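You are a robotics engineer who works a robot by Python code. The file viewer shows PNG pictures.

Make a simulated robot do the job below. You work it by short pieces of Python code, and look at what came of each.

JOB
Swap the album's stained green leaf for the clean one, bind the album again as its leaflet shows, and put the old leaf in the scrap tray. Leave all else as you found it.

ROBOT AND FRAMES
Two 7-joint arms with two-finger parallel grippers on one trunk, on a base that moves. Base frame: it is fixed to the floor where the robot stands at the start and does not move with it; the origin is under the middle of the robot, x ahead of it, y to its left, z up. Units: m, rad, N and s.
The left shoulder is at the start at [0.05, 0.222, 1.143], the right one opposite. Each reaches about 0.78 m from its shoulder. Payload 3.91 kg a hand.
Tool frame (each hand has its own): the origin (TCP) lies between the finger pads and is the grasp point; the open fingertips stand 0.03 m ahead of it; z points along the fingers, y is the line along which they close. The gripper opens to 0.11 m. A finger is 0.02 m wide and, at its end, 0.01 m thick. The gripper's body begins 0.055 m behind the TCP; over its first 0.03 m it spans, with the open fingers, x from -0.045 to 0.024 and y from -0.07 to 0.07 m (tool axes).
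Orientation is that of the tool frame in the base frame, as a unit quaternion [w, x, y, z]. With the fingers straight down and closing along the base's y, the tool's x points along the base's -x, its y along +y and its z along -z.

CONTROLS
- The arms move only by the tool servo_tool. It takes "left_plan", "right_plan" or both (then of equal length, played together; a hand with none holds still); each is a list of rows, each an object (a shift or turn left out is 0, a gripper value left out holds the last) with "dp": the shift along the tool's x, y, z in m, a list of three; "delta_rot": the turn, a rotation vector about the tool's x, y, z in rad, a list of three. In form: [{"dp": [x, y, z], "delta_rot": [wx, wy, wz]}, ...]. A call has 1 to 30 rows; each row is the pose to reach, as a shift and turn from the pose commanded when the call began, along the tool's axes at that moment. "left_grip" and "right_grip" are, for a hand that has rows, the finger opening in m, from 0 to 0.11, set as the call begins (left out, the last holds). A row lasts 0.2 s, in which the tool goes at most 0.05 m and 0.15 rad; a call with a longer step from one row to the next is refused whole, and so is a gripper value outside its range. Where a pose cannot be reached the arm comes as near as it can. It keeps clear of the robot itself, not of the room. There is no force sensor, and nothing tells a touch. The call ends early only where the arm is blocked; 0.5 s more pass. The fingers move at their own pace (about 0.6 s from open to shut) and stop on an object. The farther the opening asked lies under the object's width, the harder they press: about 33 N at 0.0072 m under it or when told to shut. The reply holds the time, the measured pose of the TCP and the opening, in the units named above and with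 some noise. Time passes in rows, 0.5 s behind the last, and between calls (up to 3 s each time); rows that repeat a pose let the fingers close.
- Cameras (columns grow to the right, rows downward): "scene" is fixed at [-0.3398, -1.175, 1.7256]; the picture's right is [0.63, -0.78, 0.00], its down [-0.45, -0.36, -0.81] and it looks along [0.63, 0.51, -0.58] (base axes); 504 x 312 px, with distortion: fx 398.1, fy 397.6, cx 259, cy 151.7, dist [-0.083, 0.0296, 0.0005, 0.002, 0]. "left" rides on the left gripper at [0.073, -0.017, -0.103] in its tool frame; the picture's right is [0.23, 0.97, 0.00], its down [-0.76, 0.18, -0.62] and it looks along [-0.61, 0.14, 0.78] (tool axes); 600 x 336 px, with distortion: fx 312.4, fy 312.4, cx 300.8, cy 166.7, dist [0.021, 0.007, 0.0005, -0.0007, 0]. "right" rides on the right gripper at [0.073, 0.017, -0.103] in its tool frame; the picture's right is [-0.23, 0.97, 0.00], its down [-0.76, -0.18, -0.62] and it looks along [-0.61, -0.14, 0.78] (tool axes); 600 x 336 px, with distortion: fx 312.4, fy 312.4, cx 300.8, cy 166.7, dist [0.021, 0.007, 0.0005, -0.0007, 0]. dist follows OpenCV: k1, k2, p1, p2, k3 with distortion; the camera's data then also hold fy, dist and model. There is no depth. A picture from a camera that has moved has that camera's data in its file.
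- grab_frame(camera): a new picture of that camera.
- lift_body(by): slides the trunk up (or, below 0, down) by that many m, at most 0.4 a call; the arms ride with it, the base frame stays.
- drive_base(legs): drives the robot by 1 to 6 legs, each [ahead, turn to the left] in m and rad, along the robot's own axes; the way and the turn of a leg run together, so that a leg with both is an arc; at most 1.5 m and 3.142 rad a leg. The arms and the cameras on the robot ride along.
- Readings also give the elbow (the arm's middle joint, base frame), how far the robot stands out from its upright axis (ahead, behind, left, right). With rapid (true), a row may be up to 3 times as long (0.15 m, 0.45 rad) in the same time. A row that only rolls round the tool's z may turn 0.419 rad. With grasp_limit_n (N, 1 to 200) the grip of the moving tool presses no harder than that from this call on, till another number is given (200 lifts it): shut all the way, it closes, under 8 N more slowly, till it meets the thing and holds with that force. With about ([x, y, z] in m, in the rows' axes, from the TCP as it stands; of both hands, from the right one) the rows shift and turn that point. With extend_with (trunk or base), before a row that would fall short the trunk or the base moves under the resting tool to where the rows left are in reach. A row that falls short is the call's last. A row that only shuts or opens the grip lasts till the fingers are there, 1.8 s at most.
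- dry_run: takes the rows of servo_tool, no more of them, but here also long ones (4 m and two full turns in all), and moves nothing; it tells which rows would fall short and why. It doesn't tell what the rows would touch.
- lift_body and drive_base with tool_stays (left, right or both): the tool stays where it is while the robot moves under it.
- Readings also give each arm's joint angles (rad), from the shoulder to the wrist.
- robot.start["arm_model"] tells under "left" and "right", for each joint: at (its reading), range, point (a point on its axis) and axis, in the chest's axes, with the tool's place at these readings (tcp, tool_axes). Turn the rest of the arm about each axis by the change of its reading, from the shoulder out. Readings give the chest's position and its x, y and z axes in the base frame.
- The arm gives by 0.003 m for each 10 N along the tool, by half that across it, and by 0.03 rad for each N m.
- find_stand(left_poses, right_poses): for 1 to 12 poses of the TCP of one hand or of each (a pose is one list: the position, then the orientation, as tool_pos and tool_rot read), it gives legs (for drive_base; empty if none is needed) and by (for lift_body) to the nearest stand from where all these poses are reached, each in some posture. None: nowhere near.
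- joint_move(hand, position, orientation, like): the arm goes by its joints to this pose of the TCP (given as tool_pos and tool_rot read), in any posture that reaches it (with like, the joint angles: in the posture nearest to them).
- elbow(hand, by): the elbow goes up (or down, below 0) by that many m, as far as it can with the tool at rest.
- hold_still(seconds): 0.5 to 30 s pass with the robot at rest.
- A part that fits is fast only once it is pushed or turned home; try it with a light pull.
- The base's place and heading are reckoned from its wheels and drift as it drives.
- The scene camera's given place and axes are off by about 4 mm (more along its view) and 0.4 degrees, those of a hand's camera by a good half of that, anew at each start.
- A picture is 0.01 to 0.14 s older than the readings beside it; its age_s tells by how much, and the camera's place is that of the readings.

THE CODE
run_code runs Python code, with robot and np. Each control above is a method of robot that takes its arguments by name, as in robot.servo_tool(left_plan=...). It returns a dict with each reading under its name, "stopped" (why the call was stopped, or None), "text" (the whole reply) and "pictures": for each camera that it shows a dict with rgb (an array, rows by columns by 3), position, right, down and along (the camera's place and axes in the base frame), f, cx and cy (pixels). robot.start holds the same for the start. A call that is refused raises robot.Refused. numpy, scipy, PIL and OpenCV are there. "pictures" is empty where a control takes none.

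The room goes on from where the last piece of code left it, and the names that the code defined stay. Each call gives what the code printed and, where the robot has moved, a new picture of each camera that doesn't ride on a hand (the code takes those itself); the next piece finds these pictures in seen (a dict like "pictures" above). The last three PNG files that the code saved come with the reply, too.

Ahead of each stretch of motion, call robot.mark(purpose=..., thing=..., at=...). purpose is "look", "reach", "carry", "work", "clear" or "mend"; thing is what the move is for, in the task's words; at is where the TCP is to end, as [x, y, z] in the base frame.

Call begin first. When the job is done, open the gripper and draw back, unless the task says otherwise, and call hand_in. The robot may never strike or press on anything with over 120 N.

Request:
begin()

```text
The code runs in /workdir/runs/start0.
time: 0.0
left_tool_pos: [0.4372, -0.0137, 1.0476]
left_tool_rot: [0.0, 0.001, 1.0, -0.001]
left_opening: 0.11
left_joint angles: [1.871, 0.183, -1.653, 1.464, -1.274, 1.578, -1.873]
left_elbow: [0.3314, 0.2563, 1.2307]
right_tool_pos: [0.2723, -0.3774, 1.1011]
right_tool_rot: [0.001, 0.0, 1.0, 0.0]
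right_opening: 0.1102
right_joint angles: [0.812, 1.627, -0.257, 2.169, -1.201, 1.997, -2.491]
right_elbow: [0.0529, -0.5187, 1.1705]
trunk travel left (down, up): [-0.385, 0.097]
robot x, y, heading: [0.0009, -0.0019, -0.004]
stands out: [0.482, 0.293, 0.315, 0.583]
chest position: [0.0007, -0.0001, 1.1437]
chest axes: [[1.0, 0.0, 0.0], [0.0, 1.0, 0.0], [0.0, 0.0, 1.0]]
at 0 s; pictures: scene
```

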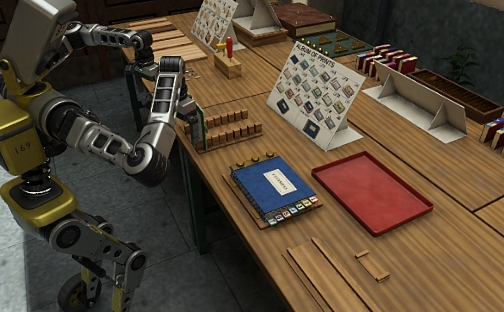

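```python
from PIL import Image
import cv2
print(robot.start.keys())
for c in ['scene','left','right']:
    r=robot.grab_frame(camera=c)
    p=r['pictures'][c]
    print(c,{k:v for k,v in p.items() if k!='rgb'})
    im=Image.fromarray(p['rgb'])
    im=im.resize((im.width*3,im.height*3),Image.LANCZOS)
    im.save(f'{c}.png')
print(robot.start['arm_model'])
```

```text
dict_keys(['stopped', 'text', 'time', 'left_tool_pos', 'left_tool_rot', 'left_opening', 'left_joint angles', 'left_elbow', 'right_tool_pos', 'right_tool_rot', 'right_opening', 'right_joint angles', 'right_elbow', 'trunk travel left (down, up)', 'robot x, y, heading', 'stands out', 'chest position', 'chest axes', 'pictures', 'arm_model'])
scene {'position': array([-0.3398, -1.175 ,  1.7256]), 'right': array([ 0.6258, -0.78  ,  0.    ]), 'down': array([-0.4544, -0.3646, -0.8127]), 'along': array([ 0.6339,  0.5086, -0.5826]), 'f': 398.1, 'cx': 259.0, 'cy': 151.7, 'fy': 397.6, 'dist': array([-0.083 ,  0.0296,  0.0005,  0.002 ,  0.    ]), 'model': 'radial', 'age_s': 0.1}
left {'position': array([ 0.3649, -0.0289,  1.1504]), 'right': array([-2.271e-01,  9.739e-01, -2.000e-04]), 'down': array([0.7615, 0.1778, 0.6232]), 'along': array([ 0.6069,  0.1415, -0.782 ]), 'f': 312.4, 'cx': 300.8, 'cy': 166.7, 'fy': 312.4, 'dist': array([ 0.021 ,  0.007 ,  0.0005, -0.0007,  0.    ]), 'model': 'radial', 'age_s': 0.1}
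right {'position': array([ 0.1991, -0.36  ,  1.2044]), 'right': array([2.270e-01, 9.738e-01, 9.000e-04]), 'down': array([ 0.7621, -0.1783,  0.6225]), 'along': array([ 0.6064, -0.1406, -0.7827]), 'f': 312.4, 'cx': 300.8, 'cy': 166.7, 'fy': 312.4, 'dist': array([ 0.021 ,  0.007 ,  0.0005, -0.0007,  0.    ]), 'model': 'radial', 'age_s': 0.096}
{'left': {'at': [1.87134, 0.18378, -1.65265, 1.46346, -1.27426, 1.57795, -1.87221], 'range': [[-1.15192, 2.96706], [-0.40143, 2.56563], [-2.56563, 2.56563], [0.03491, 2.51327], [-2.86234, 2.86234], [-2.00713, 2.00713], [-3.00197, 3.00197]], 'point': [[0.05, 0.1578, 0.0], [0.05, 0.2222, 0.0], [0.1338, 0.2386, 0.026], [0.3334, 0.257, 0.0861], [0.3791, 0.1748, 0.0927], [0.4374, -0.0122, 0.0941], [0.4374, -0.0122, 0.0391]], 'axis': [[0.0, -1.0, 0.0], [-0.2961, 0.0, 0.9552], [-0.9391, -0.1827, -0.2911], [0.2808, 0.0803, -0.9564], [-0.2976, 0.9547, -0.0072], [0.9547, 0.2976, -0.0001], [0.0001, 0.0001, 1.0]], 'slides': [False, False, False, False, False, False, False], 'tcp': [0.4374, -0.0122, -0.0959], 'tool_axes': [[-1.0, -0.0006, 0.0001], [-0.0006, 1.0, -0.0001], [-0.0001, -0.0001, -1.0]]}, 'right': {'at': [0.81105, 1.62717, -0.25604, 2.16979, -1.20061, 1.99701, -2.49128], 'range': [[-1.15192, 2.96706], [-0.40143, 2.56563], [-2.56563, 2.56563], [0.03491, 2.51327], [-2.86234, 2.86234], [-2.00713, 2.00713], [-3.00197, 3.00197]], 'point': [[0.05, -0.1578, 0.0], [0.05, -0.2222, 0.0], [0.0464, -0.3114, 0.0035], [0.0548, -0.5197, 0.0221], [0.1305, -0.4855, 0.0668], [0.2725, -0.3776, 0.1478], [0.2725, -0.3776, 0.0928]], 'axis': [[0.0, -1.0, 0.0], [-0.6888, 0.0, -0.725], [-0.0408, -0.9984, 0.0388], [-0.5257, 0.0545, 0.8489], [0.7248, 0.5511, 0.4135], [-0.6054, 0.7959, 0.0003], [-0.0001, 0.0002, -1.0]], 'slides': [False, False, False, False, False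, False, False], 'tcp': [0.2725, -0.3775, -0.0422], 'tool_axes': [[-1.0, 0.0, 0.0001], [0.0, 1.0, 0.0002], [-0.0001, 0.0002, -1.0]]}}
at 0 s; pictures: scene.png, left.png, right.png
```

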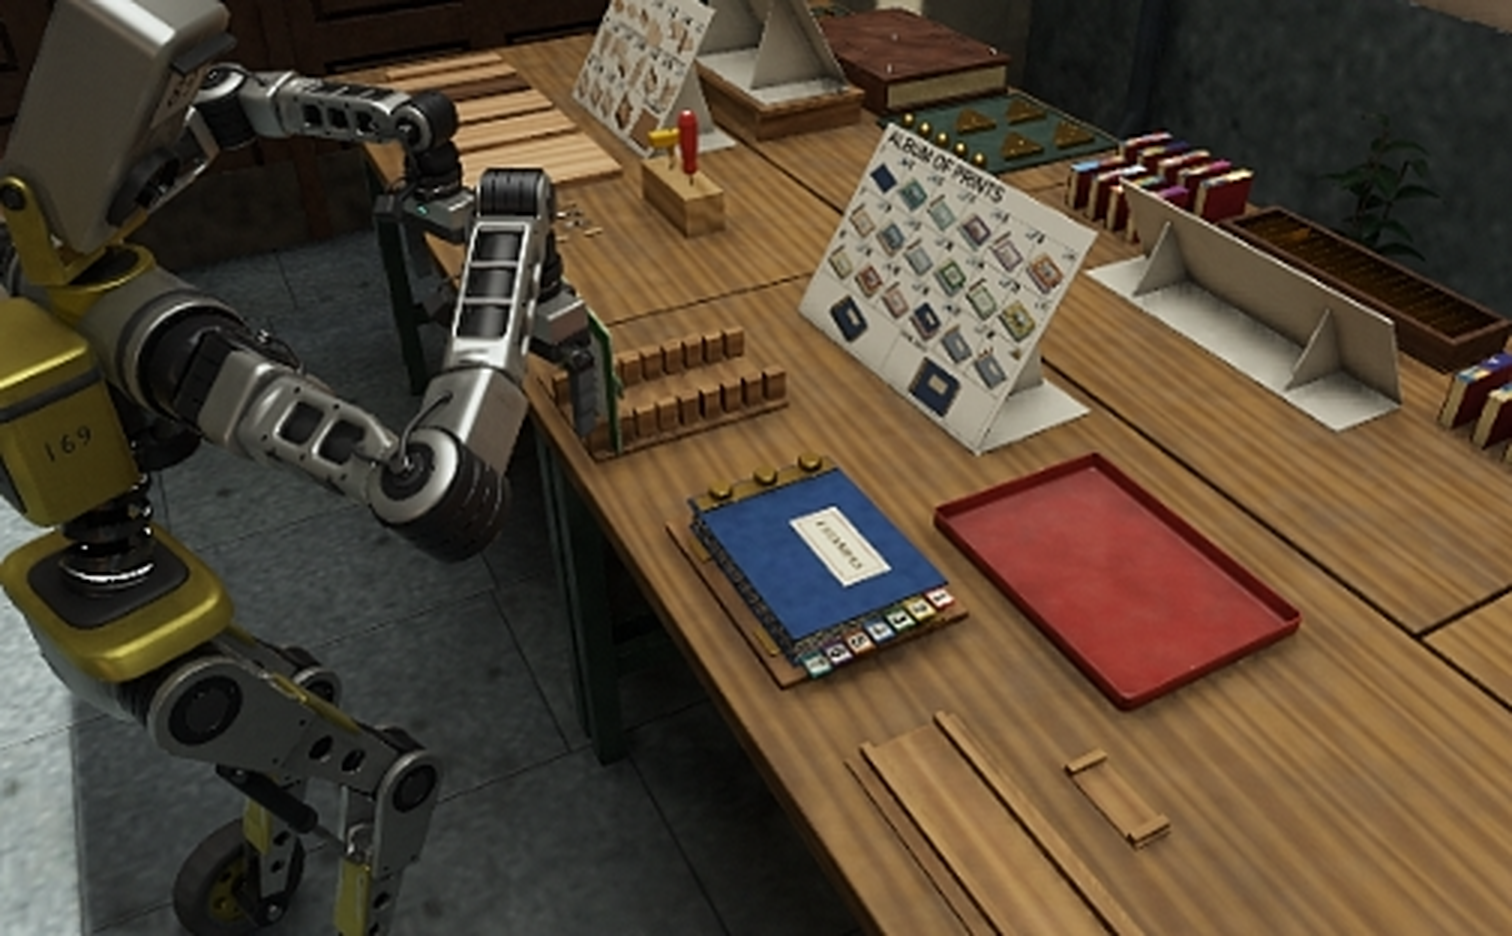

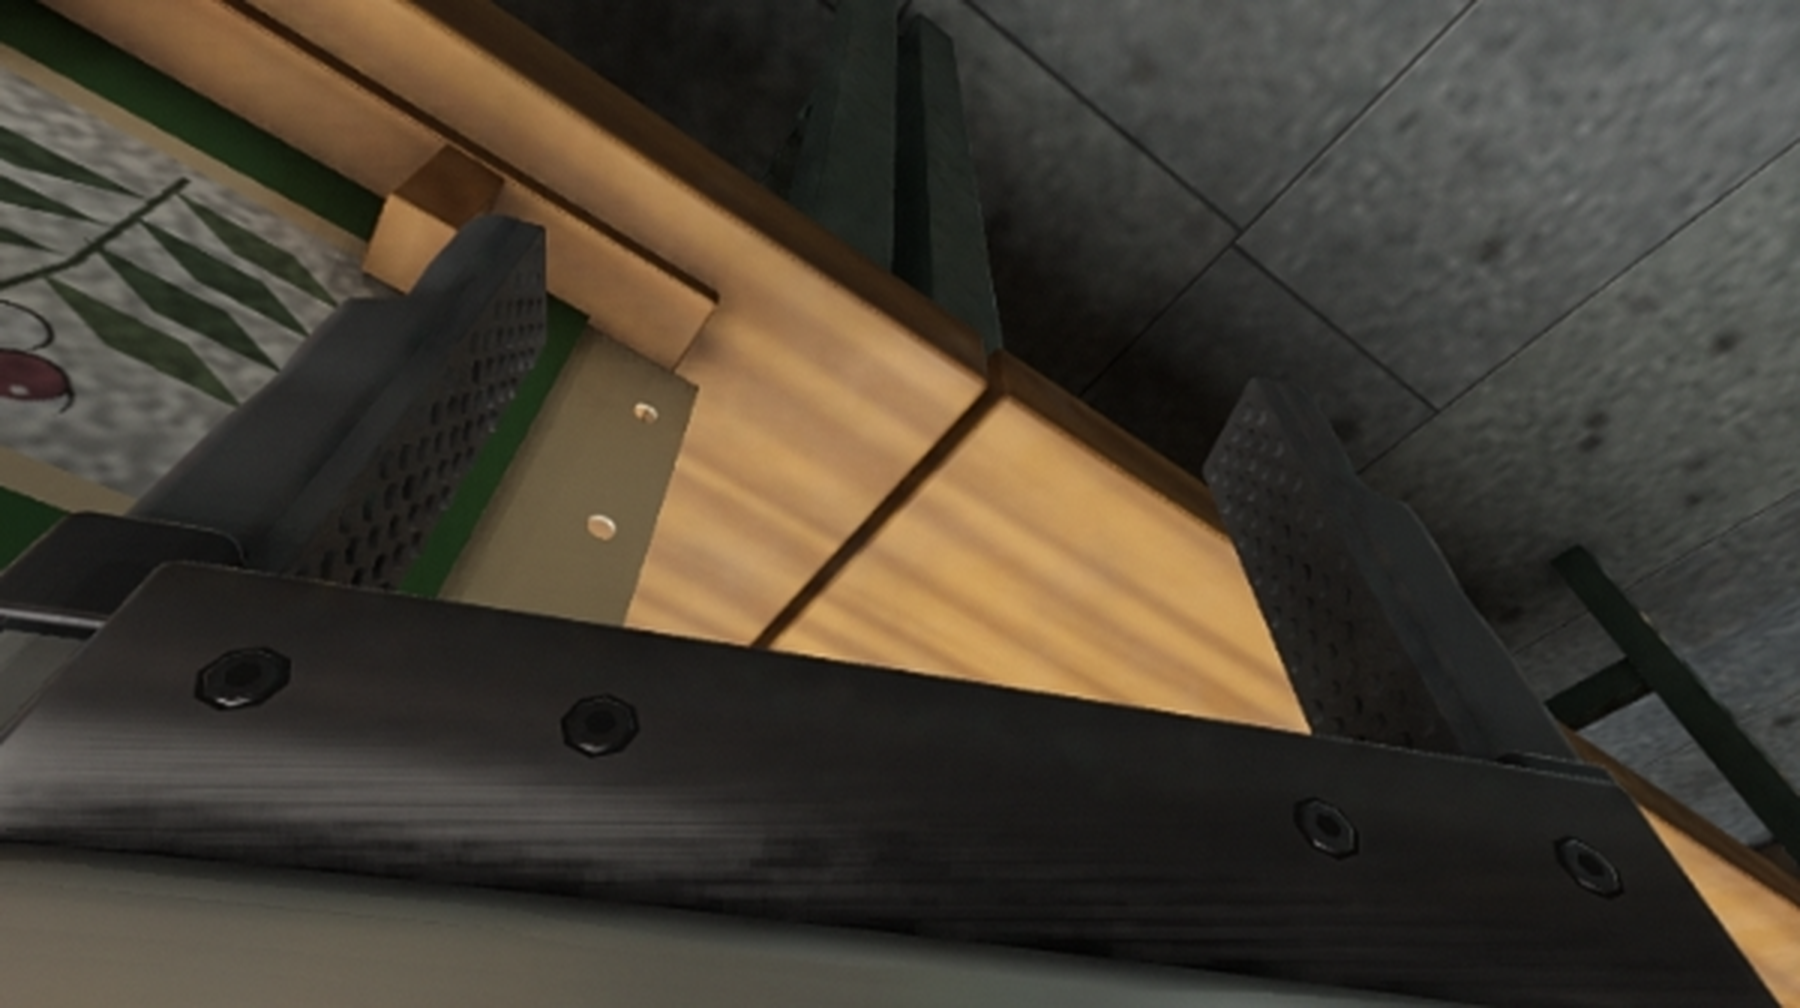

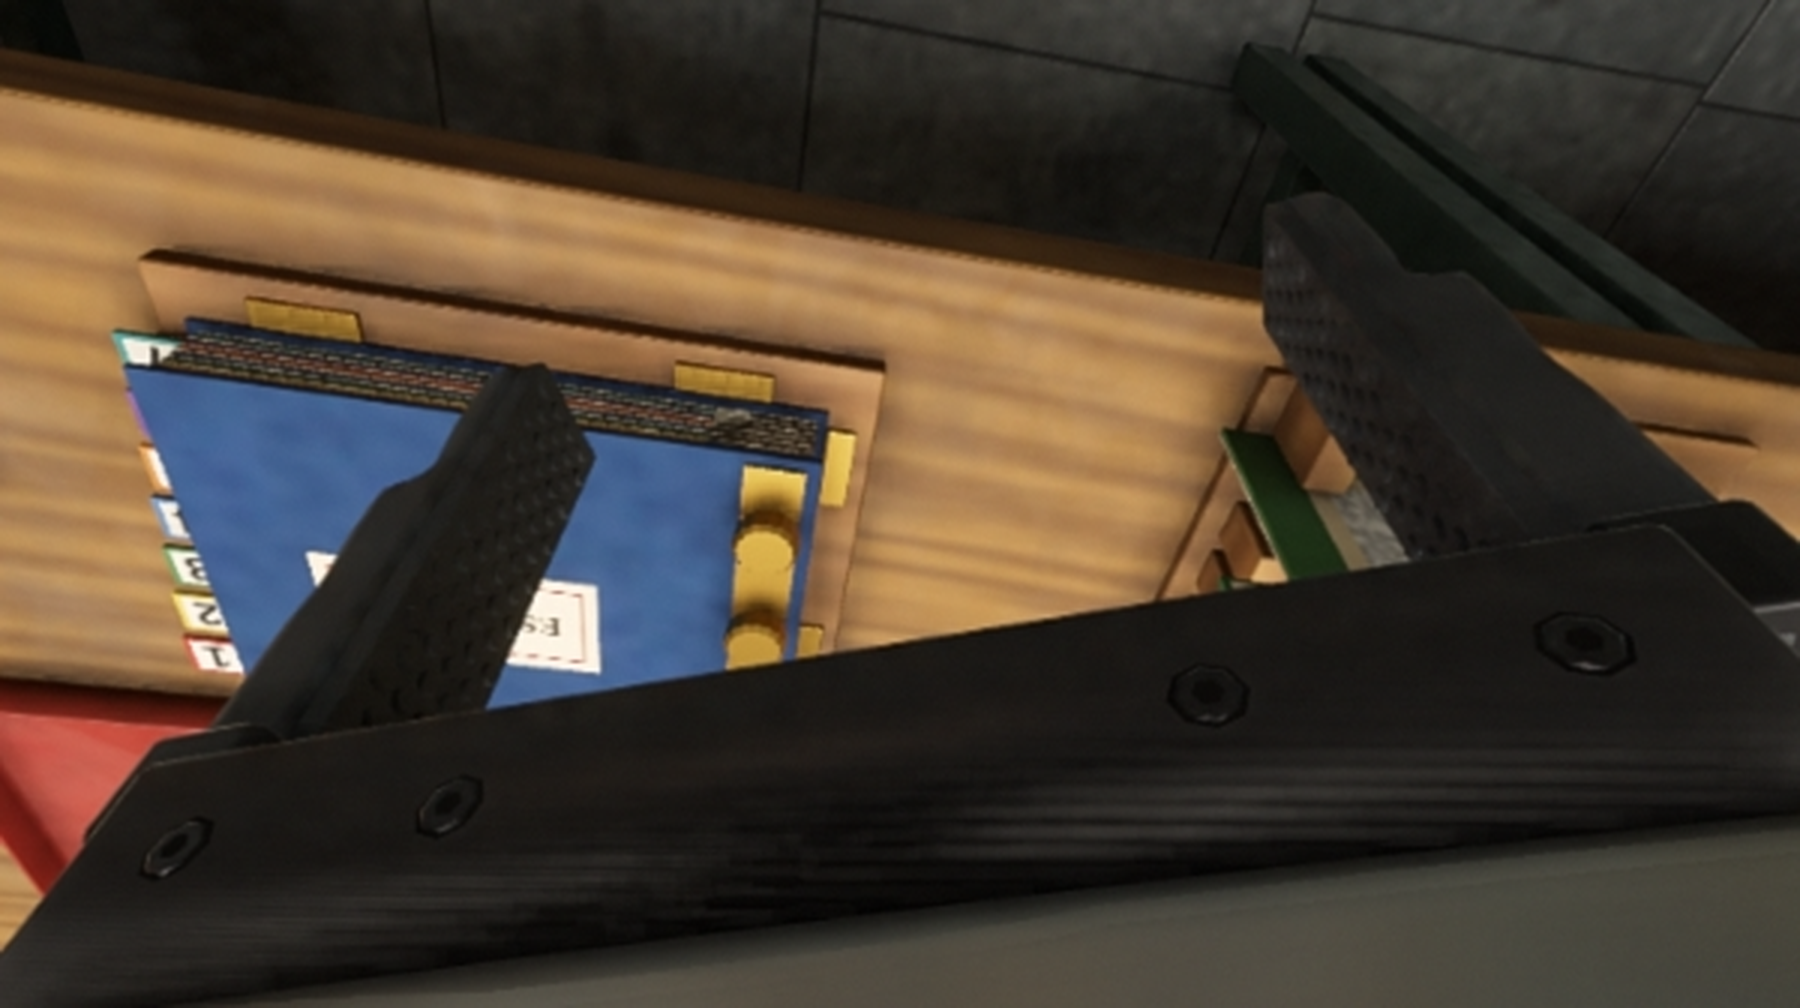

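```python
from scipy.spatial.transform import Rotation as Rot
def Kd(p):
    K=np.array([[p['f'],0,p['cx']],[0,p.get('fy',p['f']),p['cy']],[0,0,1.]]); return K,np.array(p['dist'],float)
def camR(p):
    R=np.array([p['right'],p['down'],p['along']],float)
    u,s,vt=np.linalg.svd(R); return u@vt
def ray(p,uv):
    K,d=Kd(p); n=cv2.undistortPoints(np.array([[uv]],float),K,d)[0,0]
    v=camR(p).T@np.array([n[0],n[1],1.]); return np.array(p['position'],float),v/np.linalg.norm(v)
def onz(p,uv,z):
    o,v=ray(p,uv); return o+v*(z-o[2])/v[2]
def onplane(p,uv,P0,n):
    o,v=ray(p,uv); n=np.array(n,float); return o+v*((np.array(P0)-o)@n)/(v@n)
def proj(p,P):
    K,d=Kd(p); P=np.atleast_2d(np.array(P,float)); Pc=(P-p['position'])@camR(p).T
    return cv2.projectPoints(Pc,np.zeros(3),np.zeros(3),K,d)[0][:,0]
def tri(obs):
    A=np.zeros((3,3));b=np.zeros(3);rs=[]
    for p,uv in obs:
        o,v=ray(p,uv);M=np.eye(3)-np.outer(v,v);A+=M;b+=M@o;rs.append((o,M))
    X=np.linalg.solve(A,b); return X,[round(float(np.linalg.norm(M@(X-o))),4) for o,M in rs]
def grab(c,n=1):
    ps=[robot.grab_frame(camera=c)['pictures'][c] for i in range(n)]
    p=dict(ps[-1]); p['rgb']=np.mean([q['rgb'].astype(float) for q in ps],0).round().astype(np.uint8); return p
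def zoom(p,box,s,name,grid=None,pts=None,gamma=1.0):
    x0,y0,x1,y1=box
    a=p['rgb'][y0:y1,x0:x1]
    if gamma!=1.0: a=(255*(a/255.)**gamma).astype(np.uint8)
    a=cv2.resize(a,None,fx=s,fy=s,interpolation=cv2.INTER_CUBIC).copy()
    if grid:
        for x in range((x0//grid+1)*grid,x1,grid):
            X=int((x-x0+.5)*s); cv2.line(a,(X,0),(X,8),(255,255,0),1); cv2.putText(a,str(x),(X-12,22),0,0.4,(255,255,0),1)
        for y in range((y0//grid+1)*grid,y1,grid):
            Y=int((y-y0+.5)*s); cv2.line(a,(0,Y),(8,Y),(255,255,0),1); cv2.putText(a,str(y),(10,Y+4),0,0.4,(255,255,0),1)
    if pts is not None:
        for u,v in pts:
            cv2.drawMarker(a,(int((u-x0+.5)*s),int((v-y0+.5)*s)),(255,0,255),cv2.MARKER_CROSS,9,1)
    Image.fromarray(a).save(name)
S0=grab('scene',8); L0=grab('left',4); R0=grab('right',4)
zoom(S0,(255,30,375,160),9,'a.png',10)
zoom(S0,(210,140,335,240),10,'b.png',10)
zoom(S0,(165,90,275,165),11,'c.png',10)
```

```text
at 0 s; pictures: a.png, b.png, c.png
```

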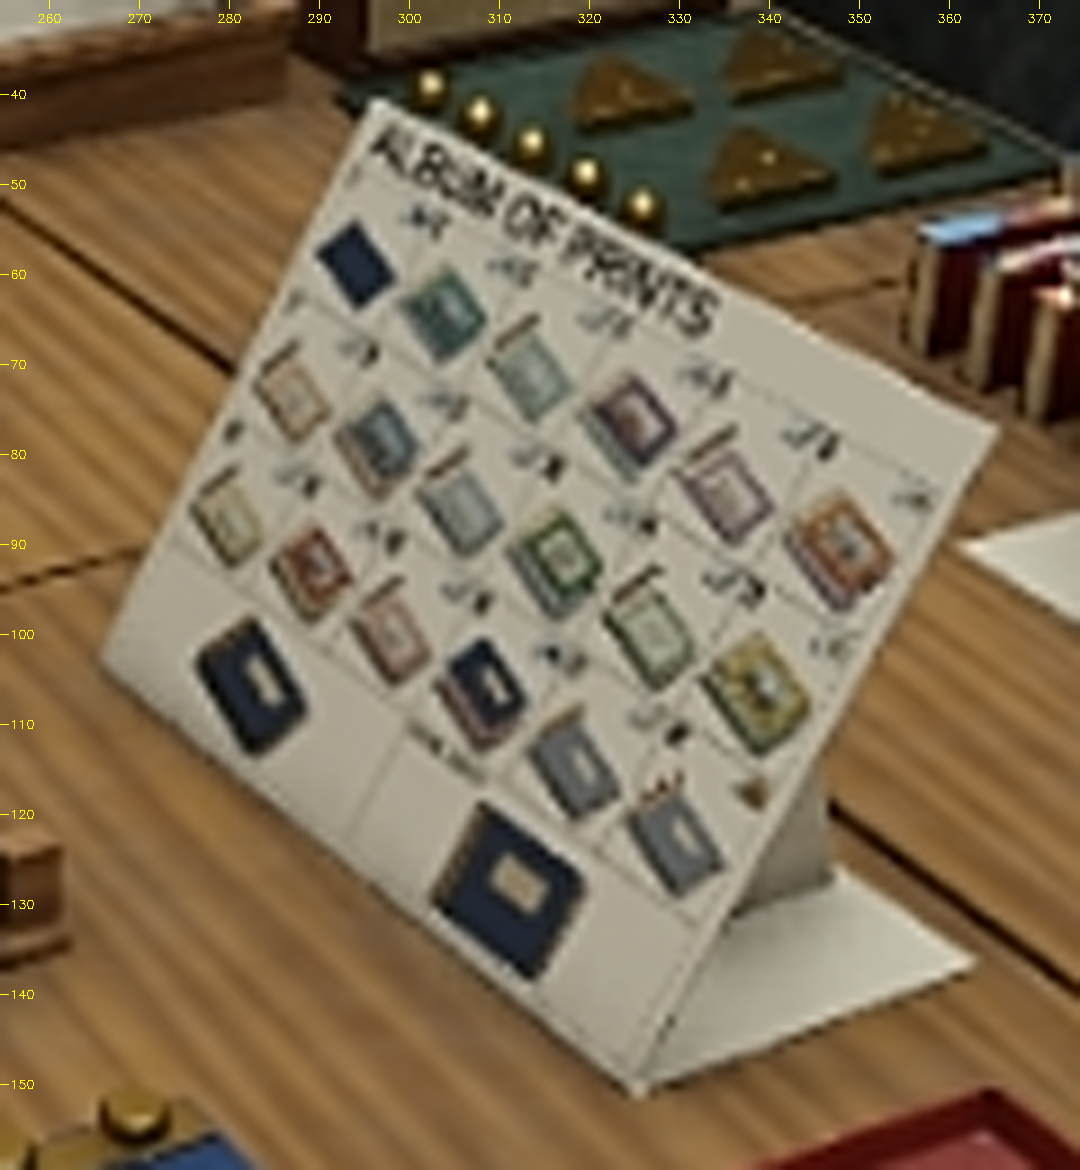

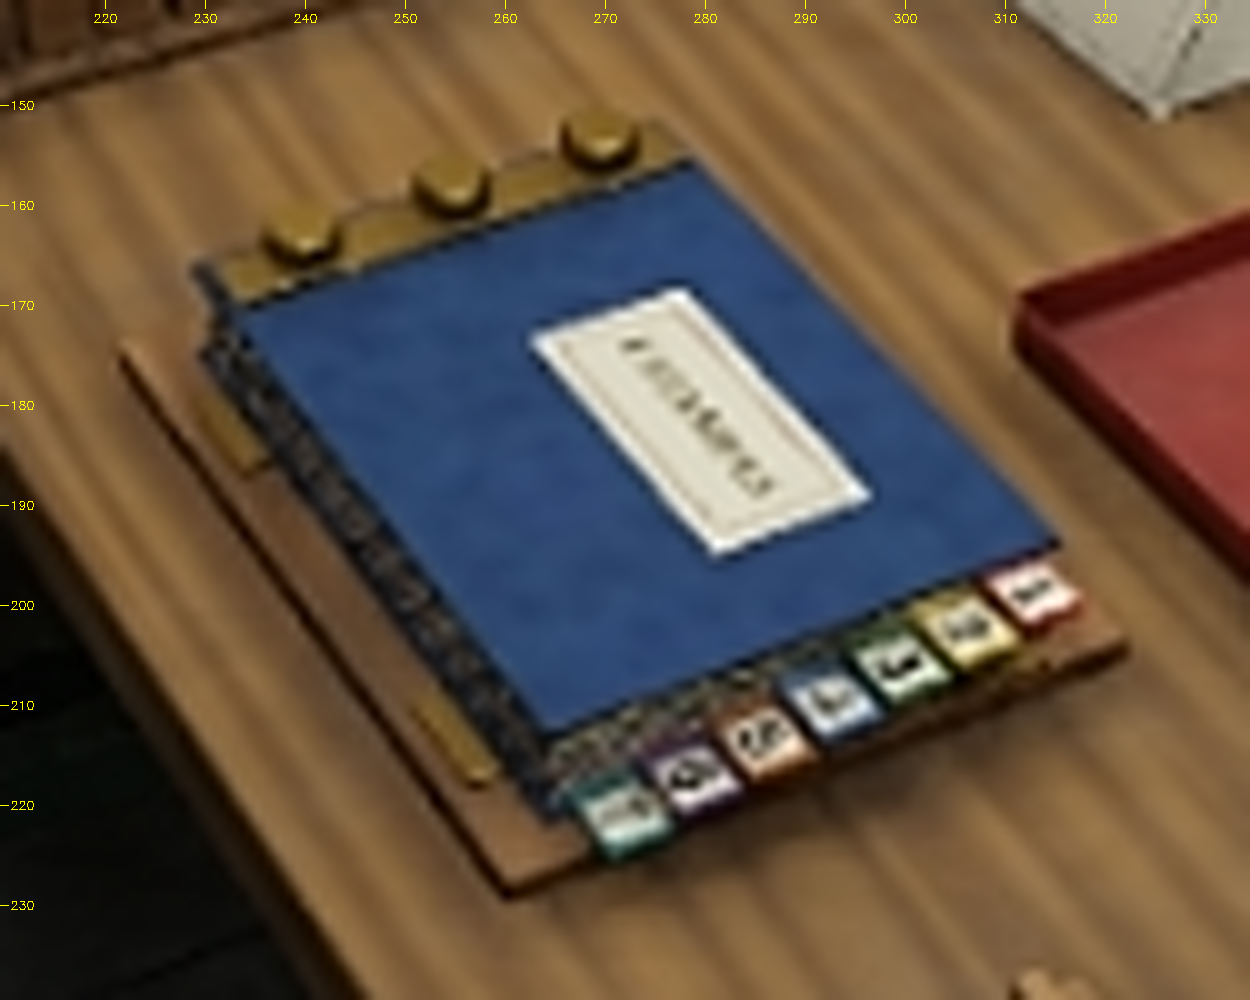

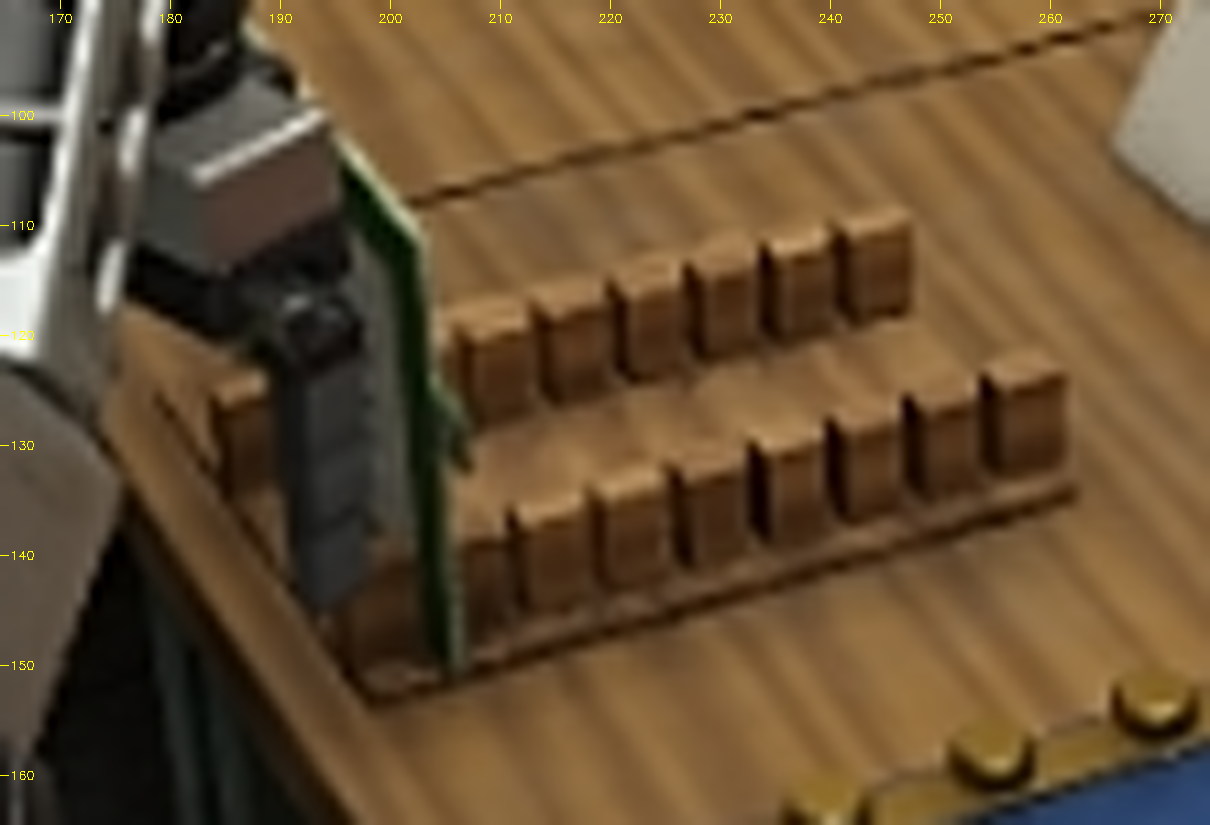

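```python
zoom(R0,(20,70,310,240),5,'a.png',10)
zoom(S0,(270,215,410,312),9,'b.png',10)
zoom(L0,(0,0,300,230),4,'c.png',10)
```

```text
at 0 s; pictures: a.png, b.png, c.png
```

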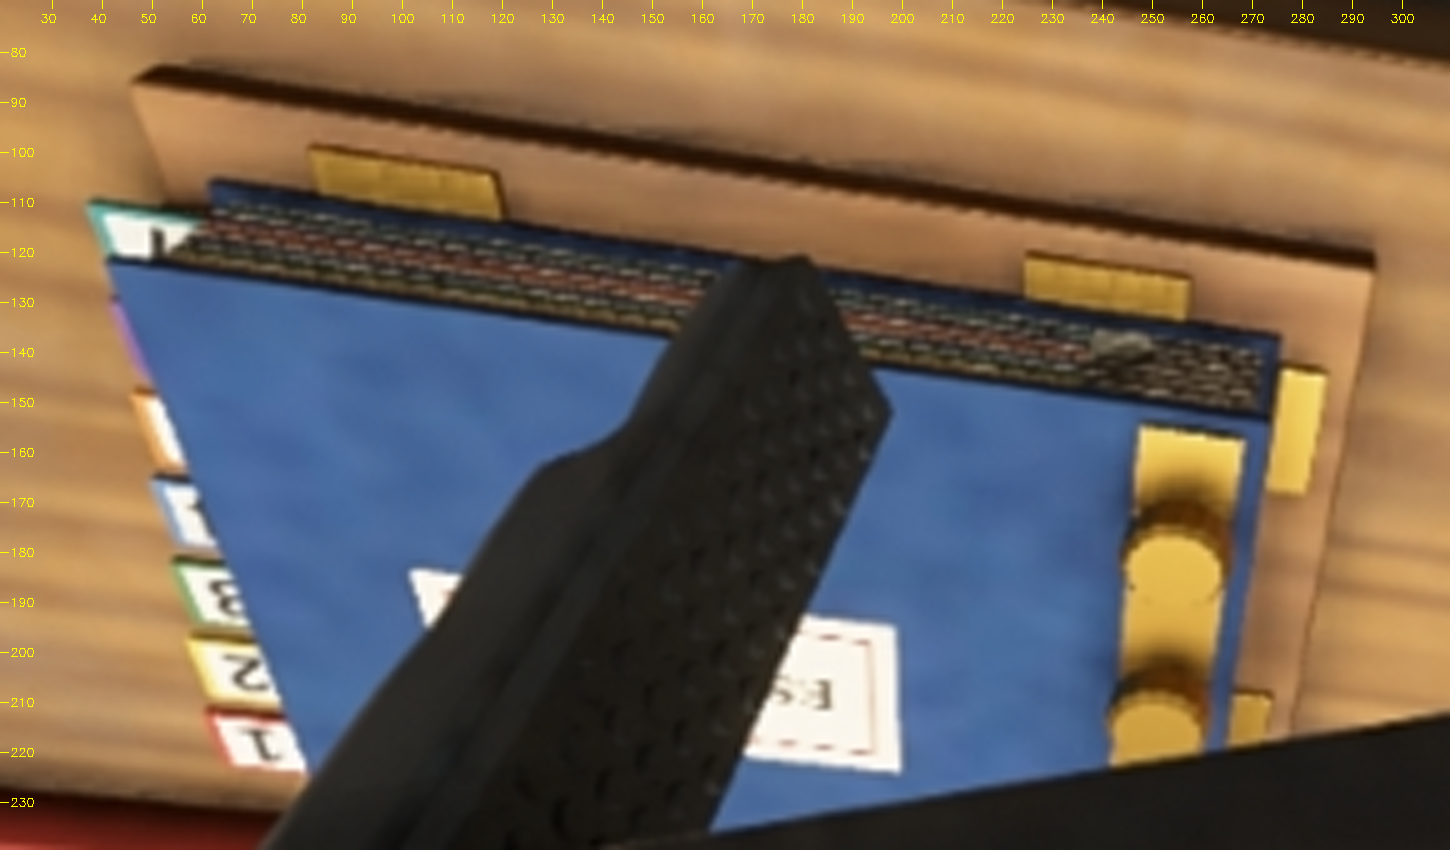

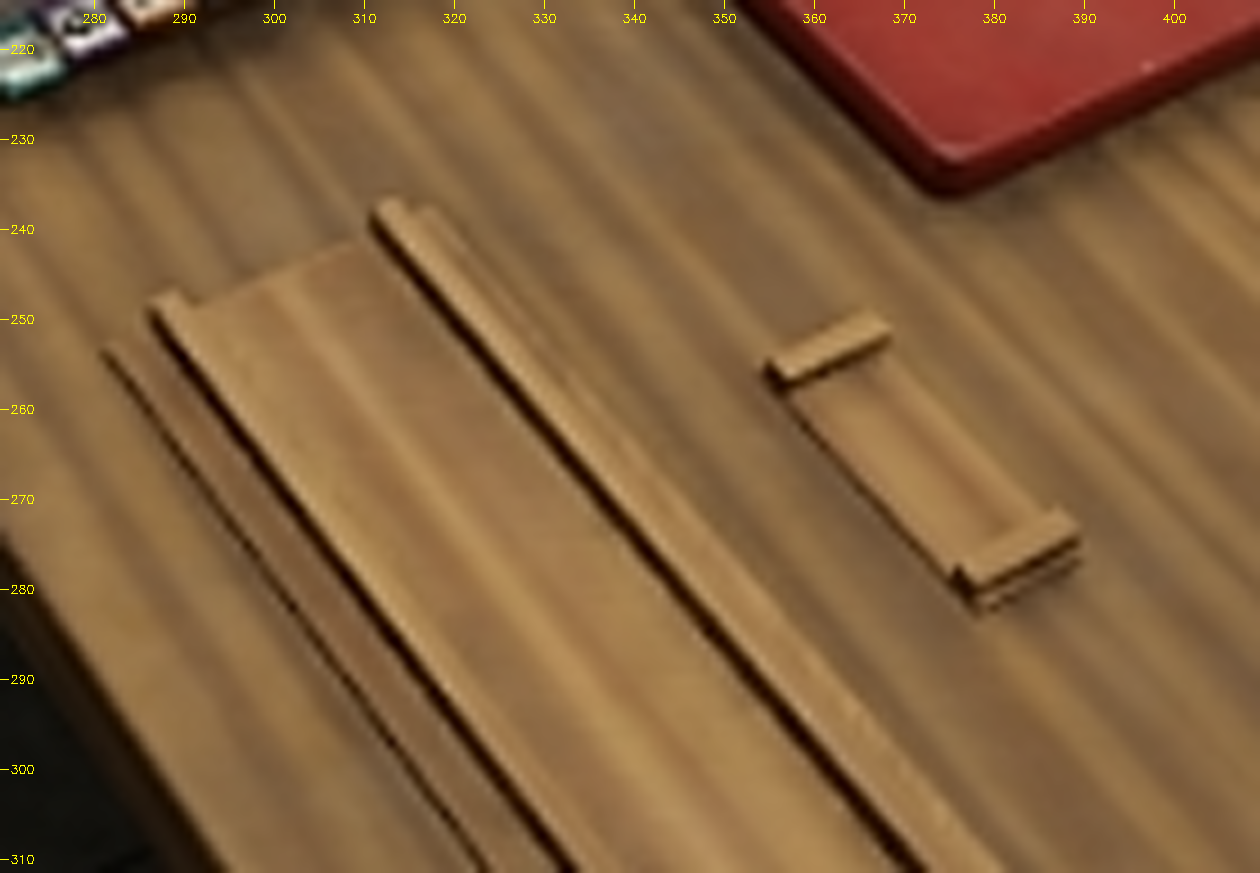

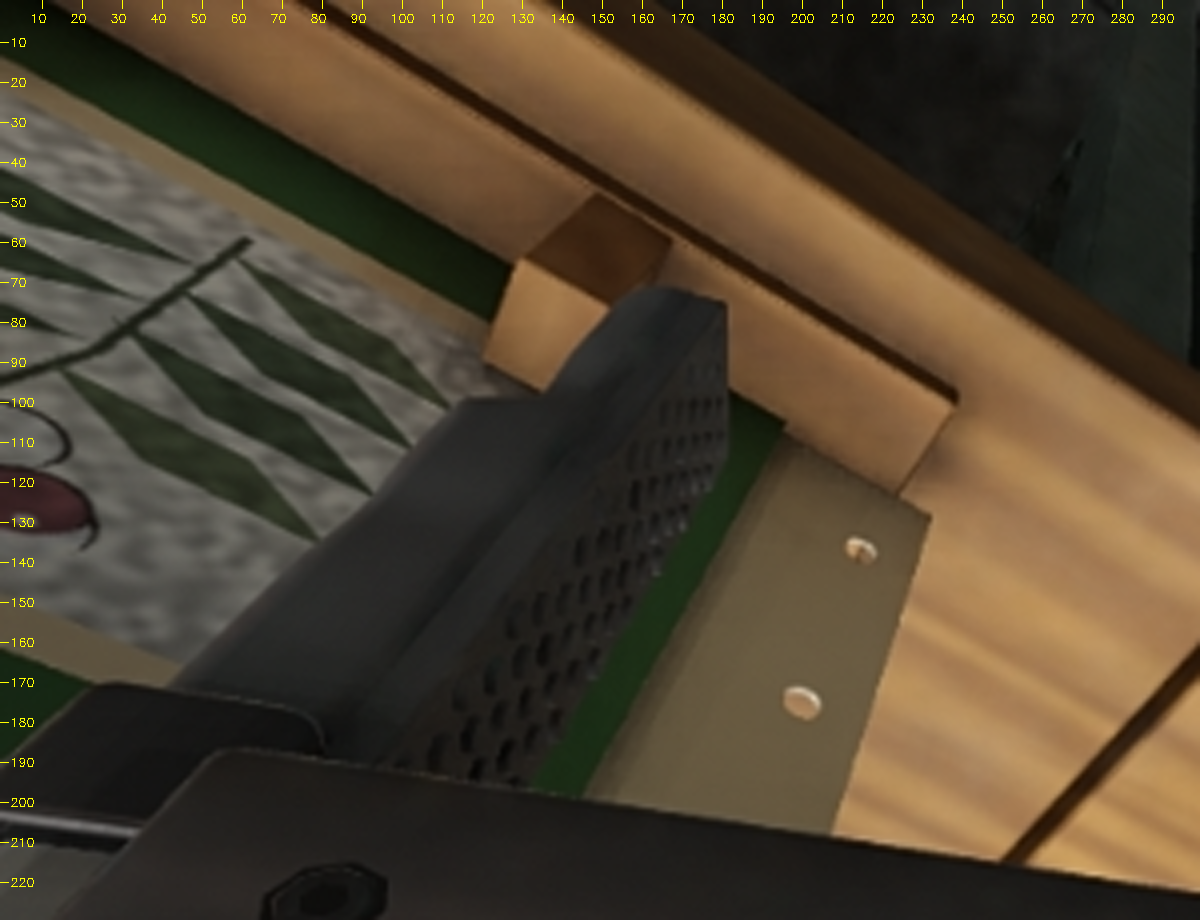

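```python
np.set_printoptions(precision=4,suppress=True,linewidth=160)
pairs={'board near -y top':((260,227.5),(46.3,86)),
'board near +y top':((222,173.3),(294.5,123.5)),
'cover near -y':((263.7,212.7),(41,122.3)),
'cover near +y':((228.7,165.7),(273.5,154)),
'label near +y':((262.3,173.5),(198.5,194.7)),
'label far +y':((277.7,168),(199.7,224)),
'label near -y':((281,195),(101.5,183.3)),
'knob1':((239.5,162),(254.3,183.5)),
'knob2':((254.5,157),(251,215.5)),
'tab7 near out':((270.8,225.3),(37,109.5)),
'tab1 far out':((317.6,199.6),(66.5,223.3)),
}
for k,(a,b) in pairs.items(): print(k,*tri([(S0,a),(R0,b)]))
```

```text
board near -y top [ 0.2861 -0.6707  0.874 ] [0.006, 0.006]
board near +y top [ 0.3975 -0.4143  0.8742] [0.0087, 0.0087]
cover near -y [ 0.3091 -0.6672  0.9144] [0.0051, 0.0051]
cover near +y [ 0.4073 -0.4408  0.9143] [0.0073, 0.0073]
label near +y [ 0.4473 -0.5531  0.9132] [0.0061, 0.0061]
label far +y [ 0.501  -0.5755  0.9132] [0.0066, 0.0066]
label near -y [ 0.4015 -0.6613  0.9131] [0.006, 0.006]
knob1 [ 0.4311 -0.47    0.9304] [0.0059, 0.0059]
knob2 [ 0.4835 -0.4916  0.9301] [0.0061, 0.0061]
tab7 near out [ 0.3066 -0.6944  0.8815] [0.0061, 0.0061]
tab1 far out [ 0.4586 -0.757   0.9086] [0.0052, 0.0052]
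at 0 s; pictures: none, as the robot has not moved
```

```python
def topview(p,z,c,ang,size,res,name,grid=0.05,gamma=1.0,show=True):
    # picture up = table 'far' axis u, picture left = v
    U=np.array([np.cos(ang),np.sin(ang),0]);V=np.array([-np.sin(ang),np.cos(ang),0])
    W=int(size[0]/res);H=int(size[1]/res)
    jj,ii=np.meshgrid(np.arange(W),np.arange(H))
    uu=c[0]+(H/2-ii)*res; vv=c[1]+(W/2-jj)*res
    P=uu[...,None]*U+vv[...,None]*V+np.array([0,0,z])
    Pc=(P.reshape(-1,3)-p['position'])@camR(p).T
    K,d=Kd(p); zc=np.maximum(Pc[:,2],1e-3); x=Pc[:,0]/zc;y=Pc[:,1]/zc; r2=x*x+y*y
    rad=1+d[0]*r2+d[1]*r2**2
    xd=x*rad+2*d[2]*x*y+d[3]*(r2+2*x*x); yd=y*rad+d[2]*(r2+2*y*y)+2*d[3]*x*y
    mx=(K[0,0]*xd+K[0,2]).reshape(H,W).astype(np.float32); my=(K[1,1]*yd+K[1,2]).reshape(H,W).astype(np.float32)
    a=cv2.remap(p['rgb'],mx,my,cv2.INTER_CUBIC)
    raw=a.copy()
    if gamma!=1.0: a=(255*(a/255.)**gamma).astype(np.uint8)
    if grid:
        for k in range(int(np.ceil(uu.min()/grid)),int(np.floor(uu.max()/grid))+1):
            Y=int(round(H/2-(k*grid-c[0])/res)); cv2.line(a,(0,Y),(10,Y),(255,255,0),1); cv2.putText(a,'%.3f'%(k*grid),(12,Y+4),0,0.4,(255,255,0),1)
            for m in range(int(np.ceil(vv.min()/grid)),int(np.floor(vv.max()/grid))+1):
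                X=int(round(W/2-(m*grid-c[1])/res)); cv2.drawMarker(a,(X,Y),(0,255,255),cv2.MARKER_CROSS,5,1)
        for m in range(int(np.ceil(vv.min()/grid)),int(np.floor(vv.max()/grid))+1):
            X=int(round(W/2-(m*grid-c[1])/res)); cv2.line(a,(X,0),(X,10),(255,255,0),1); cv2.putText(a,'%.3f'%(m*grid),(X-20,24),0,0.4,(255,255,0),1)
    if name: Image.fromarray(a).save(name)
    return raw
ang=np.radians(-23)
topview(S0,0.865,(0.75,-0.3),ang,(1.6,0.9),0.001,'a.png',0.1)
U=np.array([np.cos(ang),np.sin(ang),0]);V=np.array([-np.sin(ang),np.cos(ang),0])
def uvz(P): P=np.array(P); return np.array([P@U,P@V,P[2]])
for k,(a,b) in pairs.items(): print(k,uvz(tri([(S0,a),(R0,b)])[0]))
for k,a in {'leaflet bl':(265.5,103),'leaflet br':(325.5,151),'rack fr':(198,153),'rack br':(262.5,135)}.items(): print(k,uvz(onz(S0,a,0.865)),onz(S0,a,0.865))
```

```text
board near -y top [ 0.5254 -0.5056  0.874 ]
board near +y top [ 0.5278 -0.2261  0.8742]
cover near -y [ 0.5452 -0.4934  0.9144]
cover near +y [ 0.5471 -0.2466  0.9143]
label near +y [ 0.6278 -0.3343  0.9132]
label far +y [ 0.6861 -0.334   0.9132]
label near -y [ 0.6279 -0.4519  0.9131]
knob1 [ 0.5805 -0.2642  0.9304]
knob2 [ 0.6371 -0.2636  0.9301]
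tab7 near out [ 0.5536 -0.5194  0.8815]
tab1 far out [ 0.718  -0.5176  0.9086]
leaflet bl [0.918  0.1597 0.865 ] [ 0.9074 -0.2116  0.865 ]
leaflet br [ 0.935  -0.2702  0.865 ] [ 0.7551 -0.6141  0.865 ]
rack fr [ 0.5118 -0.0572  0.865 ] [ 0.4488 -0.2526  0.865 ]
rack br [ 0.7804 -0.0638  0.865 ] [ 0.6935 -0.3637  0.865 ]
at 0 s; pictures: a.png
```

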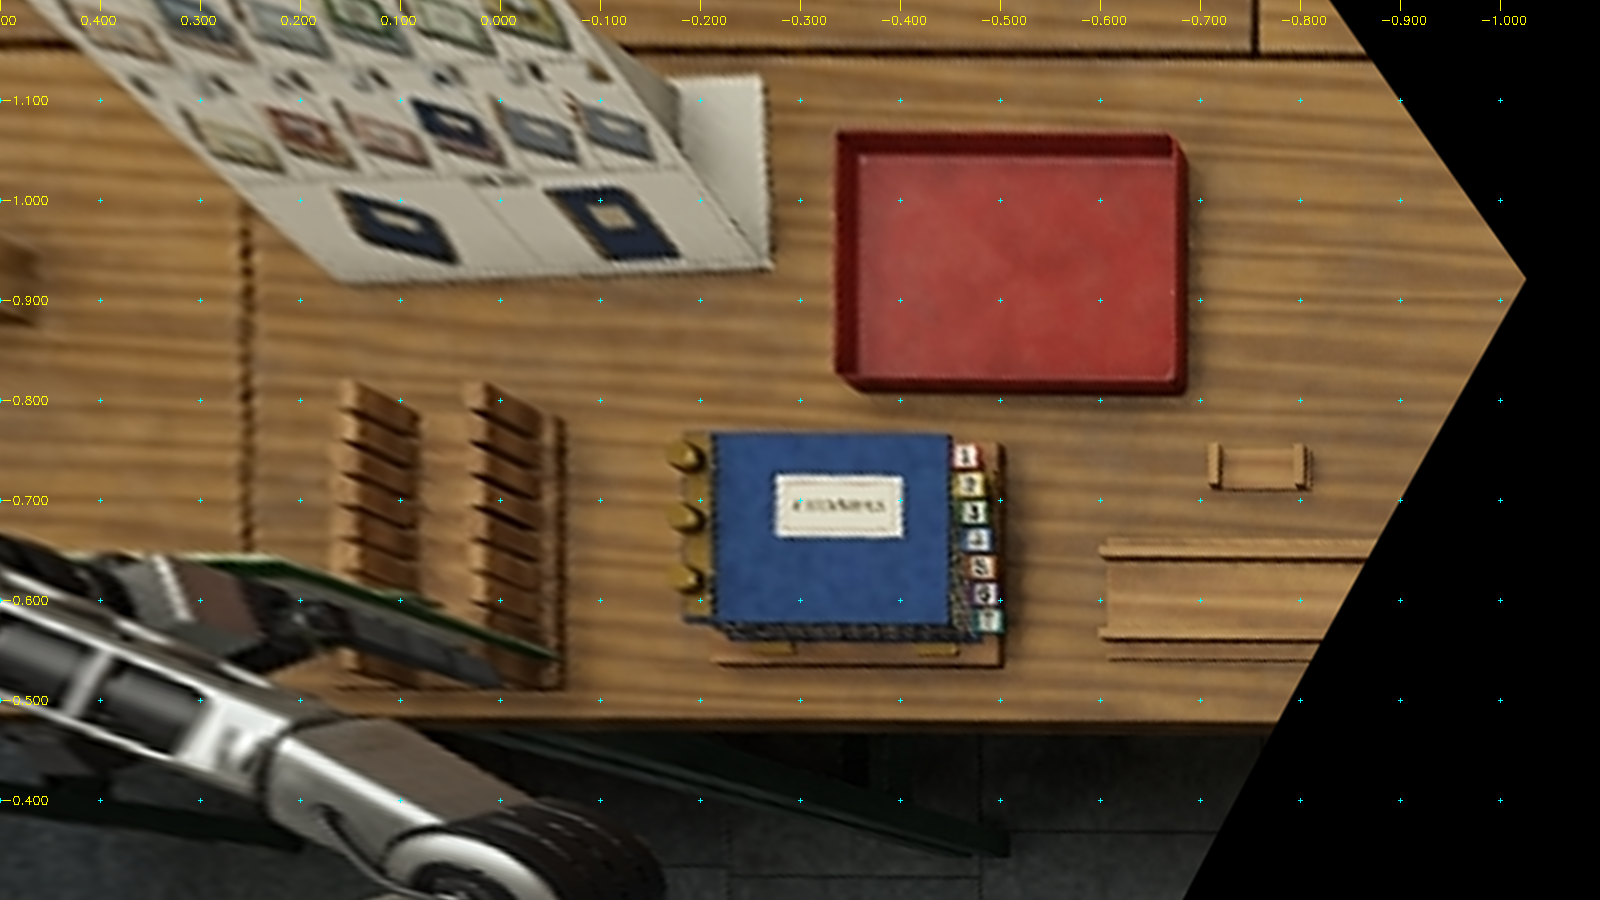

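```python
for nm,uv in {'knee':(137,261),'knee front':(146,259),'hip':(68,236),'wheel':(78,296),'thigh L':(108,226)}.items():
    print(nm,[onplane(S0,uv,[0,y,0],[0,1,0]) for y in (-0.1,-0.15,-0.2,0.15)])
print('table leg foot',uvz(onz(S0,(202,254),0)))
zoom(S0,(0,100,300,312),4,'a.png',20,gamma=0.6)
AM=robot.start['arm_model']
def fk(side,q,full=False):
    m=AM[side];R=np.eye(3);t=np.zeros(3);pts=[];axs=[]
    for i in range(7):
        p=R@np.array(m['point'][i])+t; a=R@np.array(m['axis'][i]); a/=np.linalg.norm(a)
        pts.append(p);axs.append(a)
        Ri=Rot.from_rotvec(a*(q[i]-m['at'][i])).as_matrix()
        R=Ri@R; t=Ri@(t-p)+p
    P=R@np.array(m['tcp'])+t; T=R@np.array(m['tool_axes']).T
    return (P,T,np.array(pts),np.array(axs)) if full else (P,T)
print(fk('left',robot.start['left_joint angles']),fk('right',robot.start['right_joint angles']))
print(fk('left',np.zeros(7),True))
```

```text
knee [array([ 0.177 , -0.1   ,  0.3867]), array([ 0.1529, -0.15  ,  0.449 ]), array([ 0.1289, -0.2   ,  0.5113]), array([0.2972, 0.15  , 0.0753])]
knee front [array([ 0.2192, -0.1   ,  0.3599]), array([ 0.1932, -0.15  ,  0.4235]), array([ 0.1672, -0.2   ,  0.487 ]), array([0.3493, 0.15  , 0.0424])]
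hip [array([-0.0389, -0.1   ,  0.7222]), array([-0.0529, -0.15  ,  0.7689]), array([-0.0669, -0.2   ,  0.8156]), array([0.0311, 0.15  , 0.4889])]
wheel [array([-0.0901, -0.1   ,  0.4351]), array([-0.1017, -0.15  ,  0.4951]), array([-0.1133, -0.2   ,  0.5551]), array([-0.032 ,  0.15  ,  0.1349])]
thigh L [array([ 0.105 , -0.1   ,  0.6556]), array([ 0.0843, -0.15  ,  0.7054]), array([ 0.0636, -0.2   ,  0.7551]), array([0.2085, 0.15  , 0.4067])]
table leg foot [0.5512 0.2023 0.    ]
(array([ 0.437 , -0.0124, -0.0962]), array([[-1.    ,  0.0014, -0.0008],
       [ 0.0014,  1.    ,  0.0006],
       [ 0.0008,  0.0006, -1.    ]])) (array([ 0.2727, -0.3776, -0.0422]), array([[-1.    ,  0.001 ,  0.0002],
       [ 0.001 ,  1.    ,  0.0005],
       [-0.0002,  0.0005, -1.    ]]))
(array([ 0.0501,  0.2223, -0.7756]), array([[-1.    ,  0.0002,  0.    ],
       [ 0.0002,  1.    , -0.0001],
       [-0.    , -0.0001, -1.    ]]), array([[ 0.05  ,  0.1578,  0.    ],
       [ 0.05  ,  0.2222,  0.    ],
       [ 0.05  ,  0.2223, -0.0893],
       [ 0.0701,  0.2222, -0.2976],
       [ 0.05  ,  0.2223, -0.3897],
       [ 0.0501,  0.2223, -0.5856],
       [ 0.0501,  0.2223, -0.6406]]), array([[ 0.    , -1.    ,  0.    ],
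       [ 1.    ,  0.    ,  0.0001],
       [-0.    ,  0.0001,  1.    ],
       [ 0.0001, -1.    ,  0.0001],
       [-0.    ,  0.0001,  1.    ],
       [-0.0001, -1.    ,  0.0001],
       [-0.    ,  0.0001,  1.    ]]))
at 0 s; pictures: a.png
```

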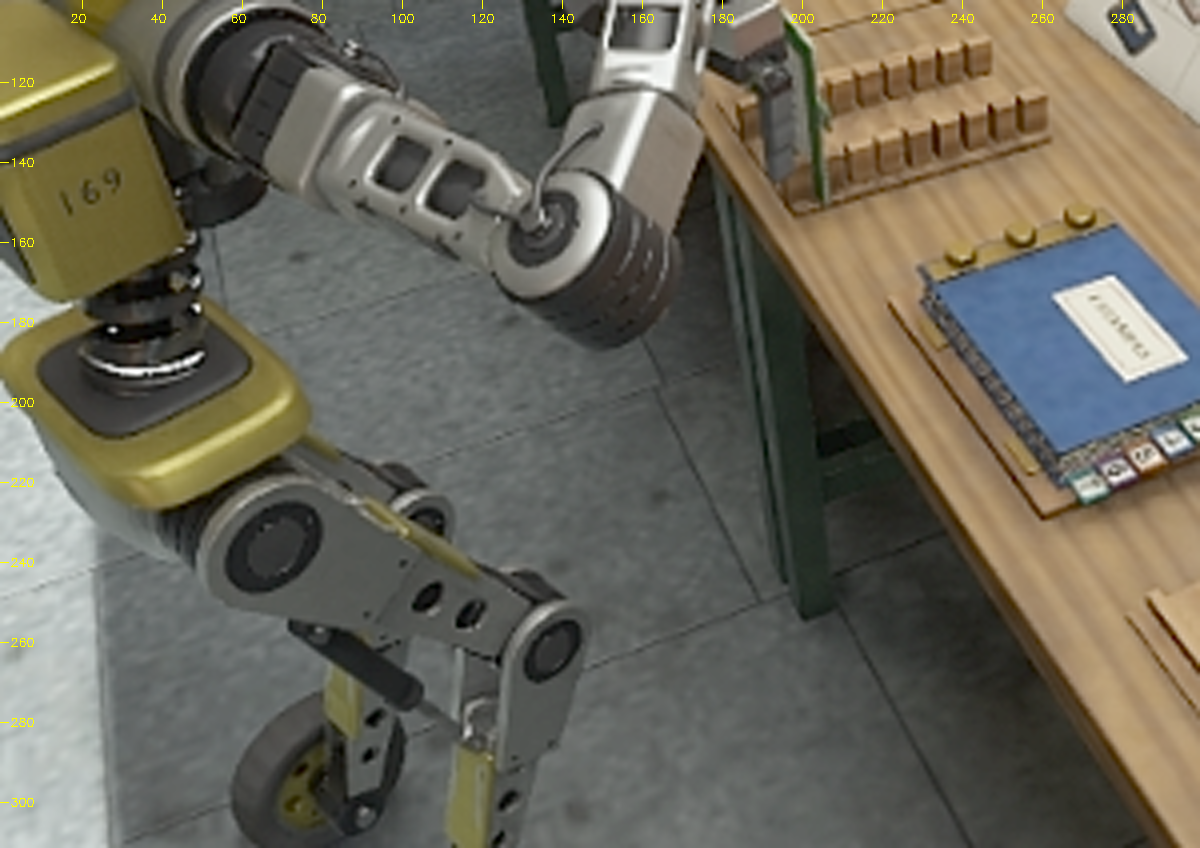

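```python
def W(u,v,z): return u*U+v*V+np.array([0,0,z])
tgt=W(0.19,-0.31,0); d=tgt[:2]-np.array([0.0009,-0.0019]); h=np.arctan2(d[1],d[0])
legs=[[0,float(h+0.004)],[float(np.linalg.norm(d)),0],[0,float(ang-h)]]
print(legs)
robot.mark(purpose='reach',thing='album',at=[float(x) for x in W(0.19+0.437,-0.31-0.012,1.048)])
r=robot.drive_base(legs=legs); print(r['text'])
L1=grab('left',4);R1=grab('right',4)
zoom(L1,(0,0,600,336),2.5,'a.png');zoom(R1,(0,0,600,336),2.5,'b.png')
```

```text
[[0, -1.4200534905099151], [0.36158148835038567, 0], [0, 1.0226277625512195]]
time: 8.6
left_tool_pos: [0.4807, -0.5219, 1.0465]
left_tool_rot: [-0.001, 0.176, 0.984, 0.0]
left_opening: 0.11
left_joint angles: [1.871, 0.183, -1.653, 1.463, -1.276, 1.578, -1.873]
left_elbow: [0.4733, -0.2338, 1.2278]
right_tool_pos: [0.1997, -0.8076, 1.1014]
right_tool_rot: [0.0, 0.176, 0.984, -0.001]
right_opening: 0.1102
right_joint angles: [0.808, 1.625, -0.253, 2.169, -1.201, 1.998, -2.491]
right_elbow: [-0.0558, -0.8649, 1.1668]
trunk travel left (down, up): [-0.385, 0.097]
robot x, y, heading: [0.0706, -0.3646, -0.354]
stands out: [0.482, 0.293, 0.315, 0.583]
chest position: [0.0749, -0.3583, 1.1434]
chest axes: [[0.9378, -0.3472, 0.0], [0.3472, 0.9378, -0.0001], [0.0001, 0.0001, 1.0]]
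at 9 s; pictures: scene, a.png, b.png
```

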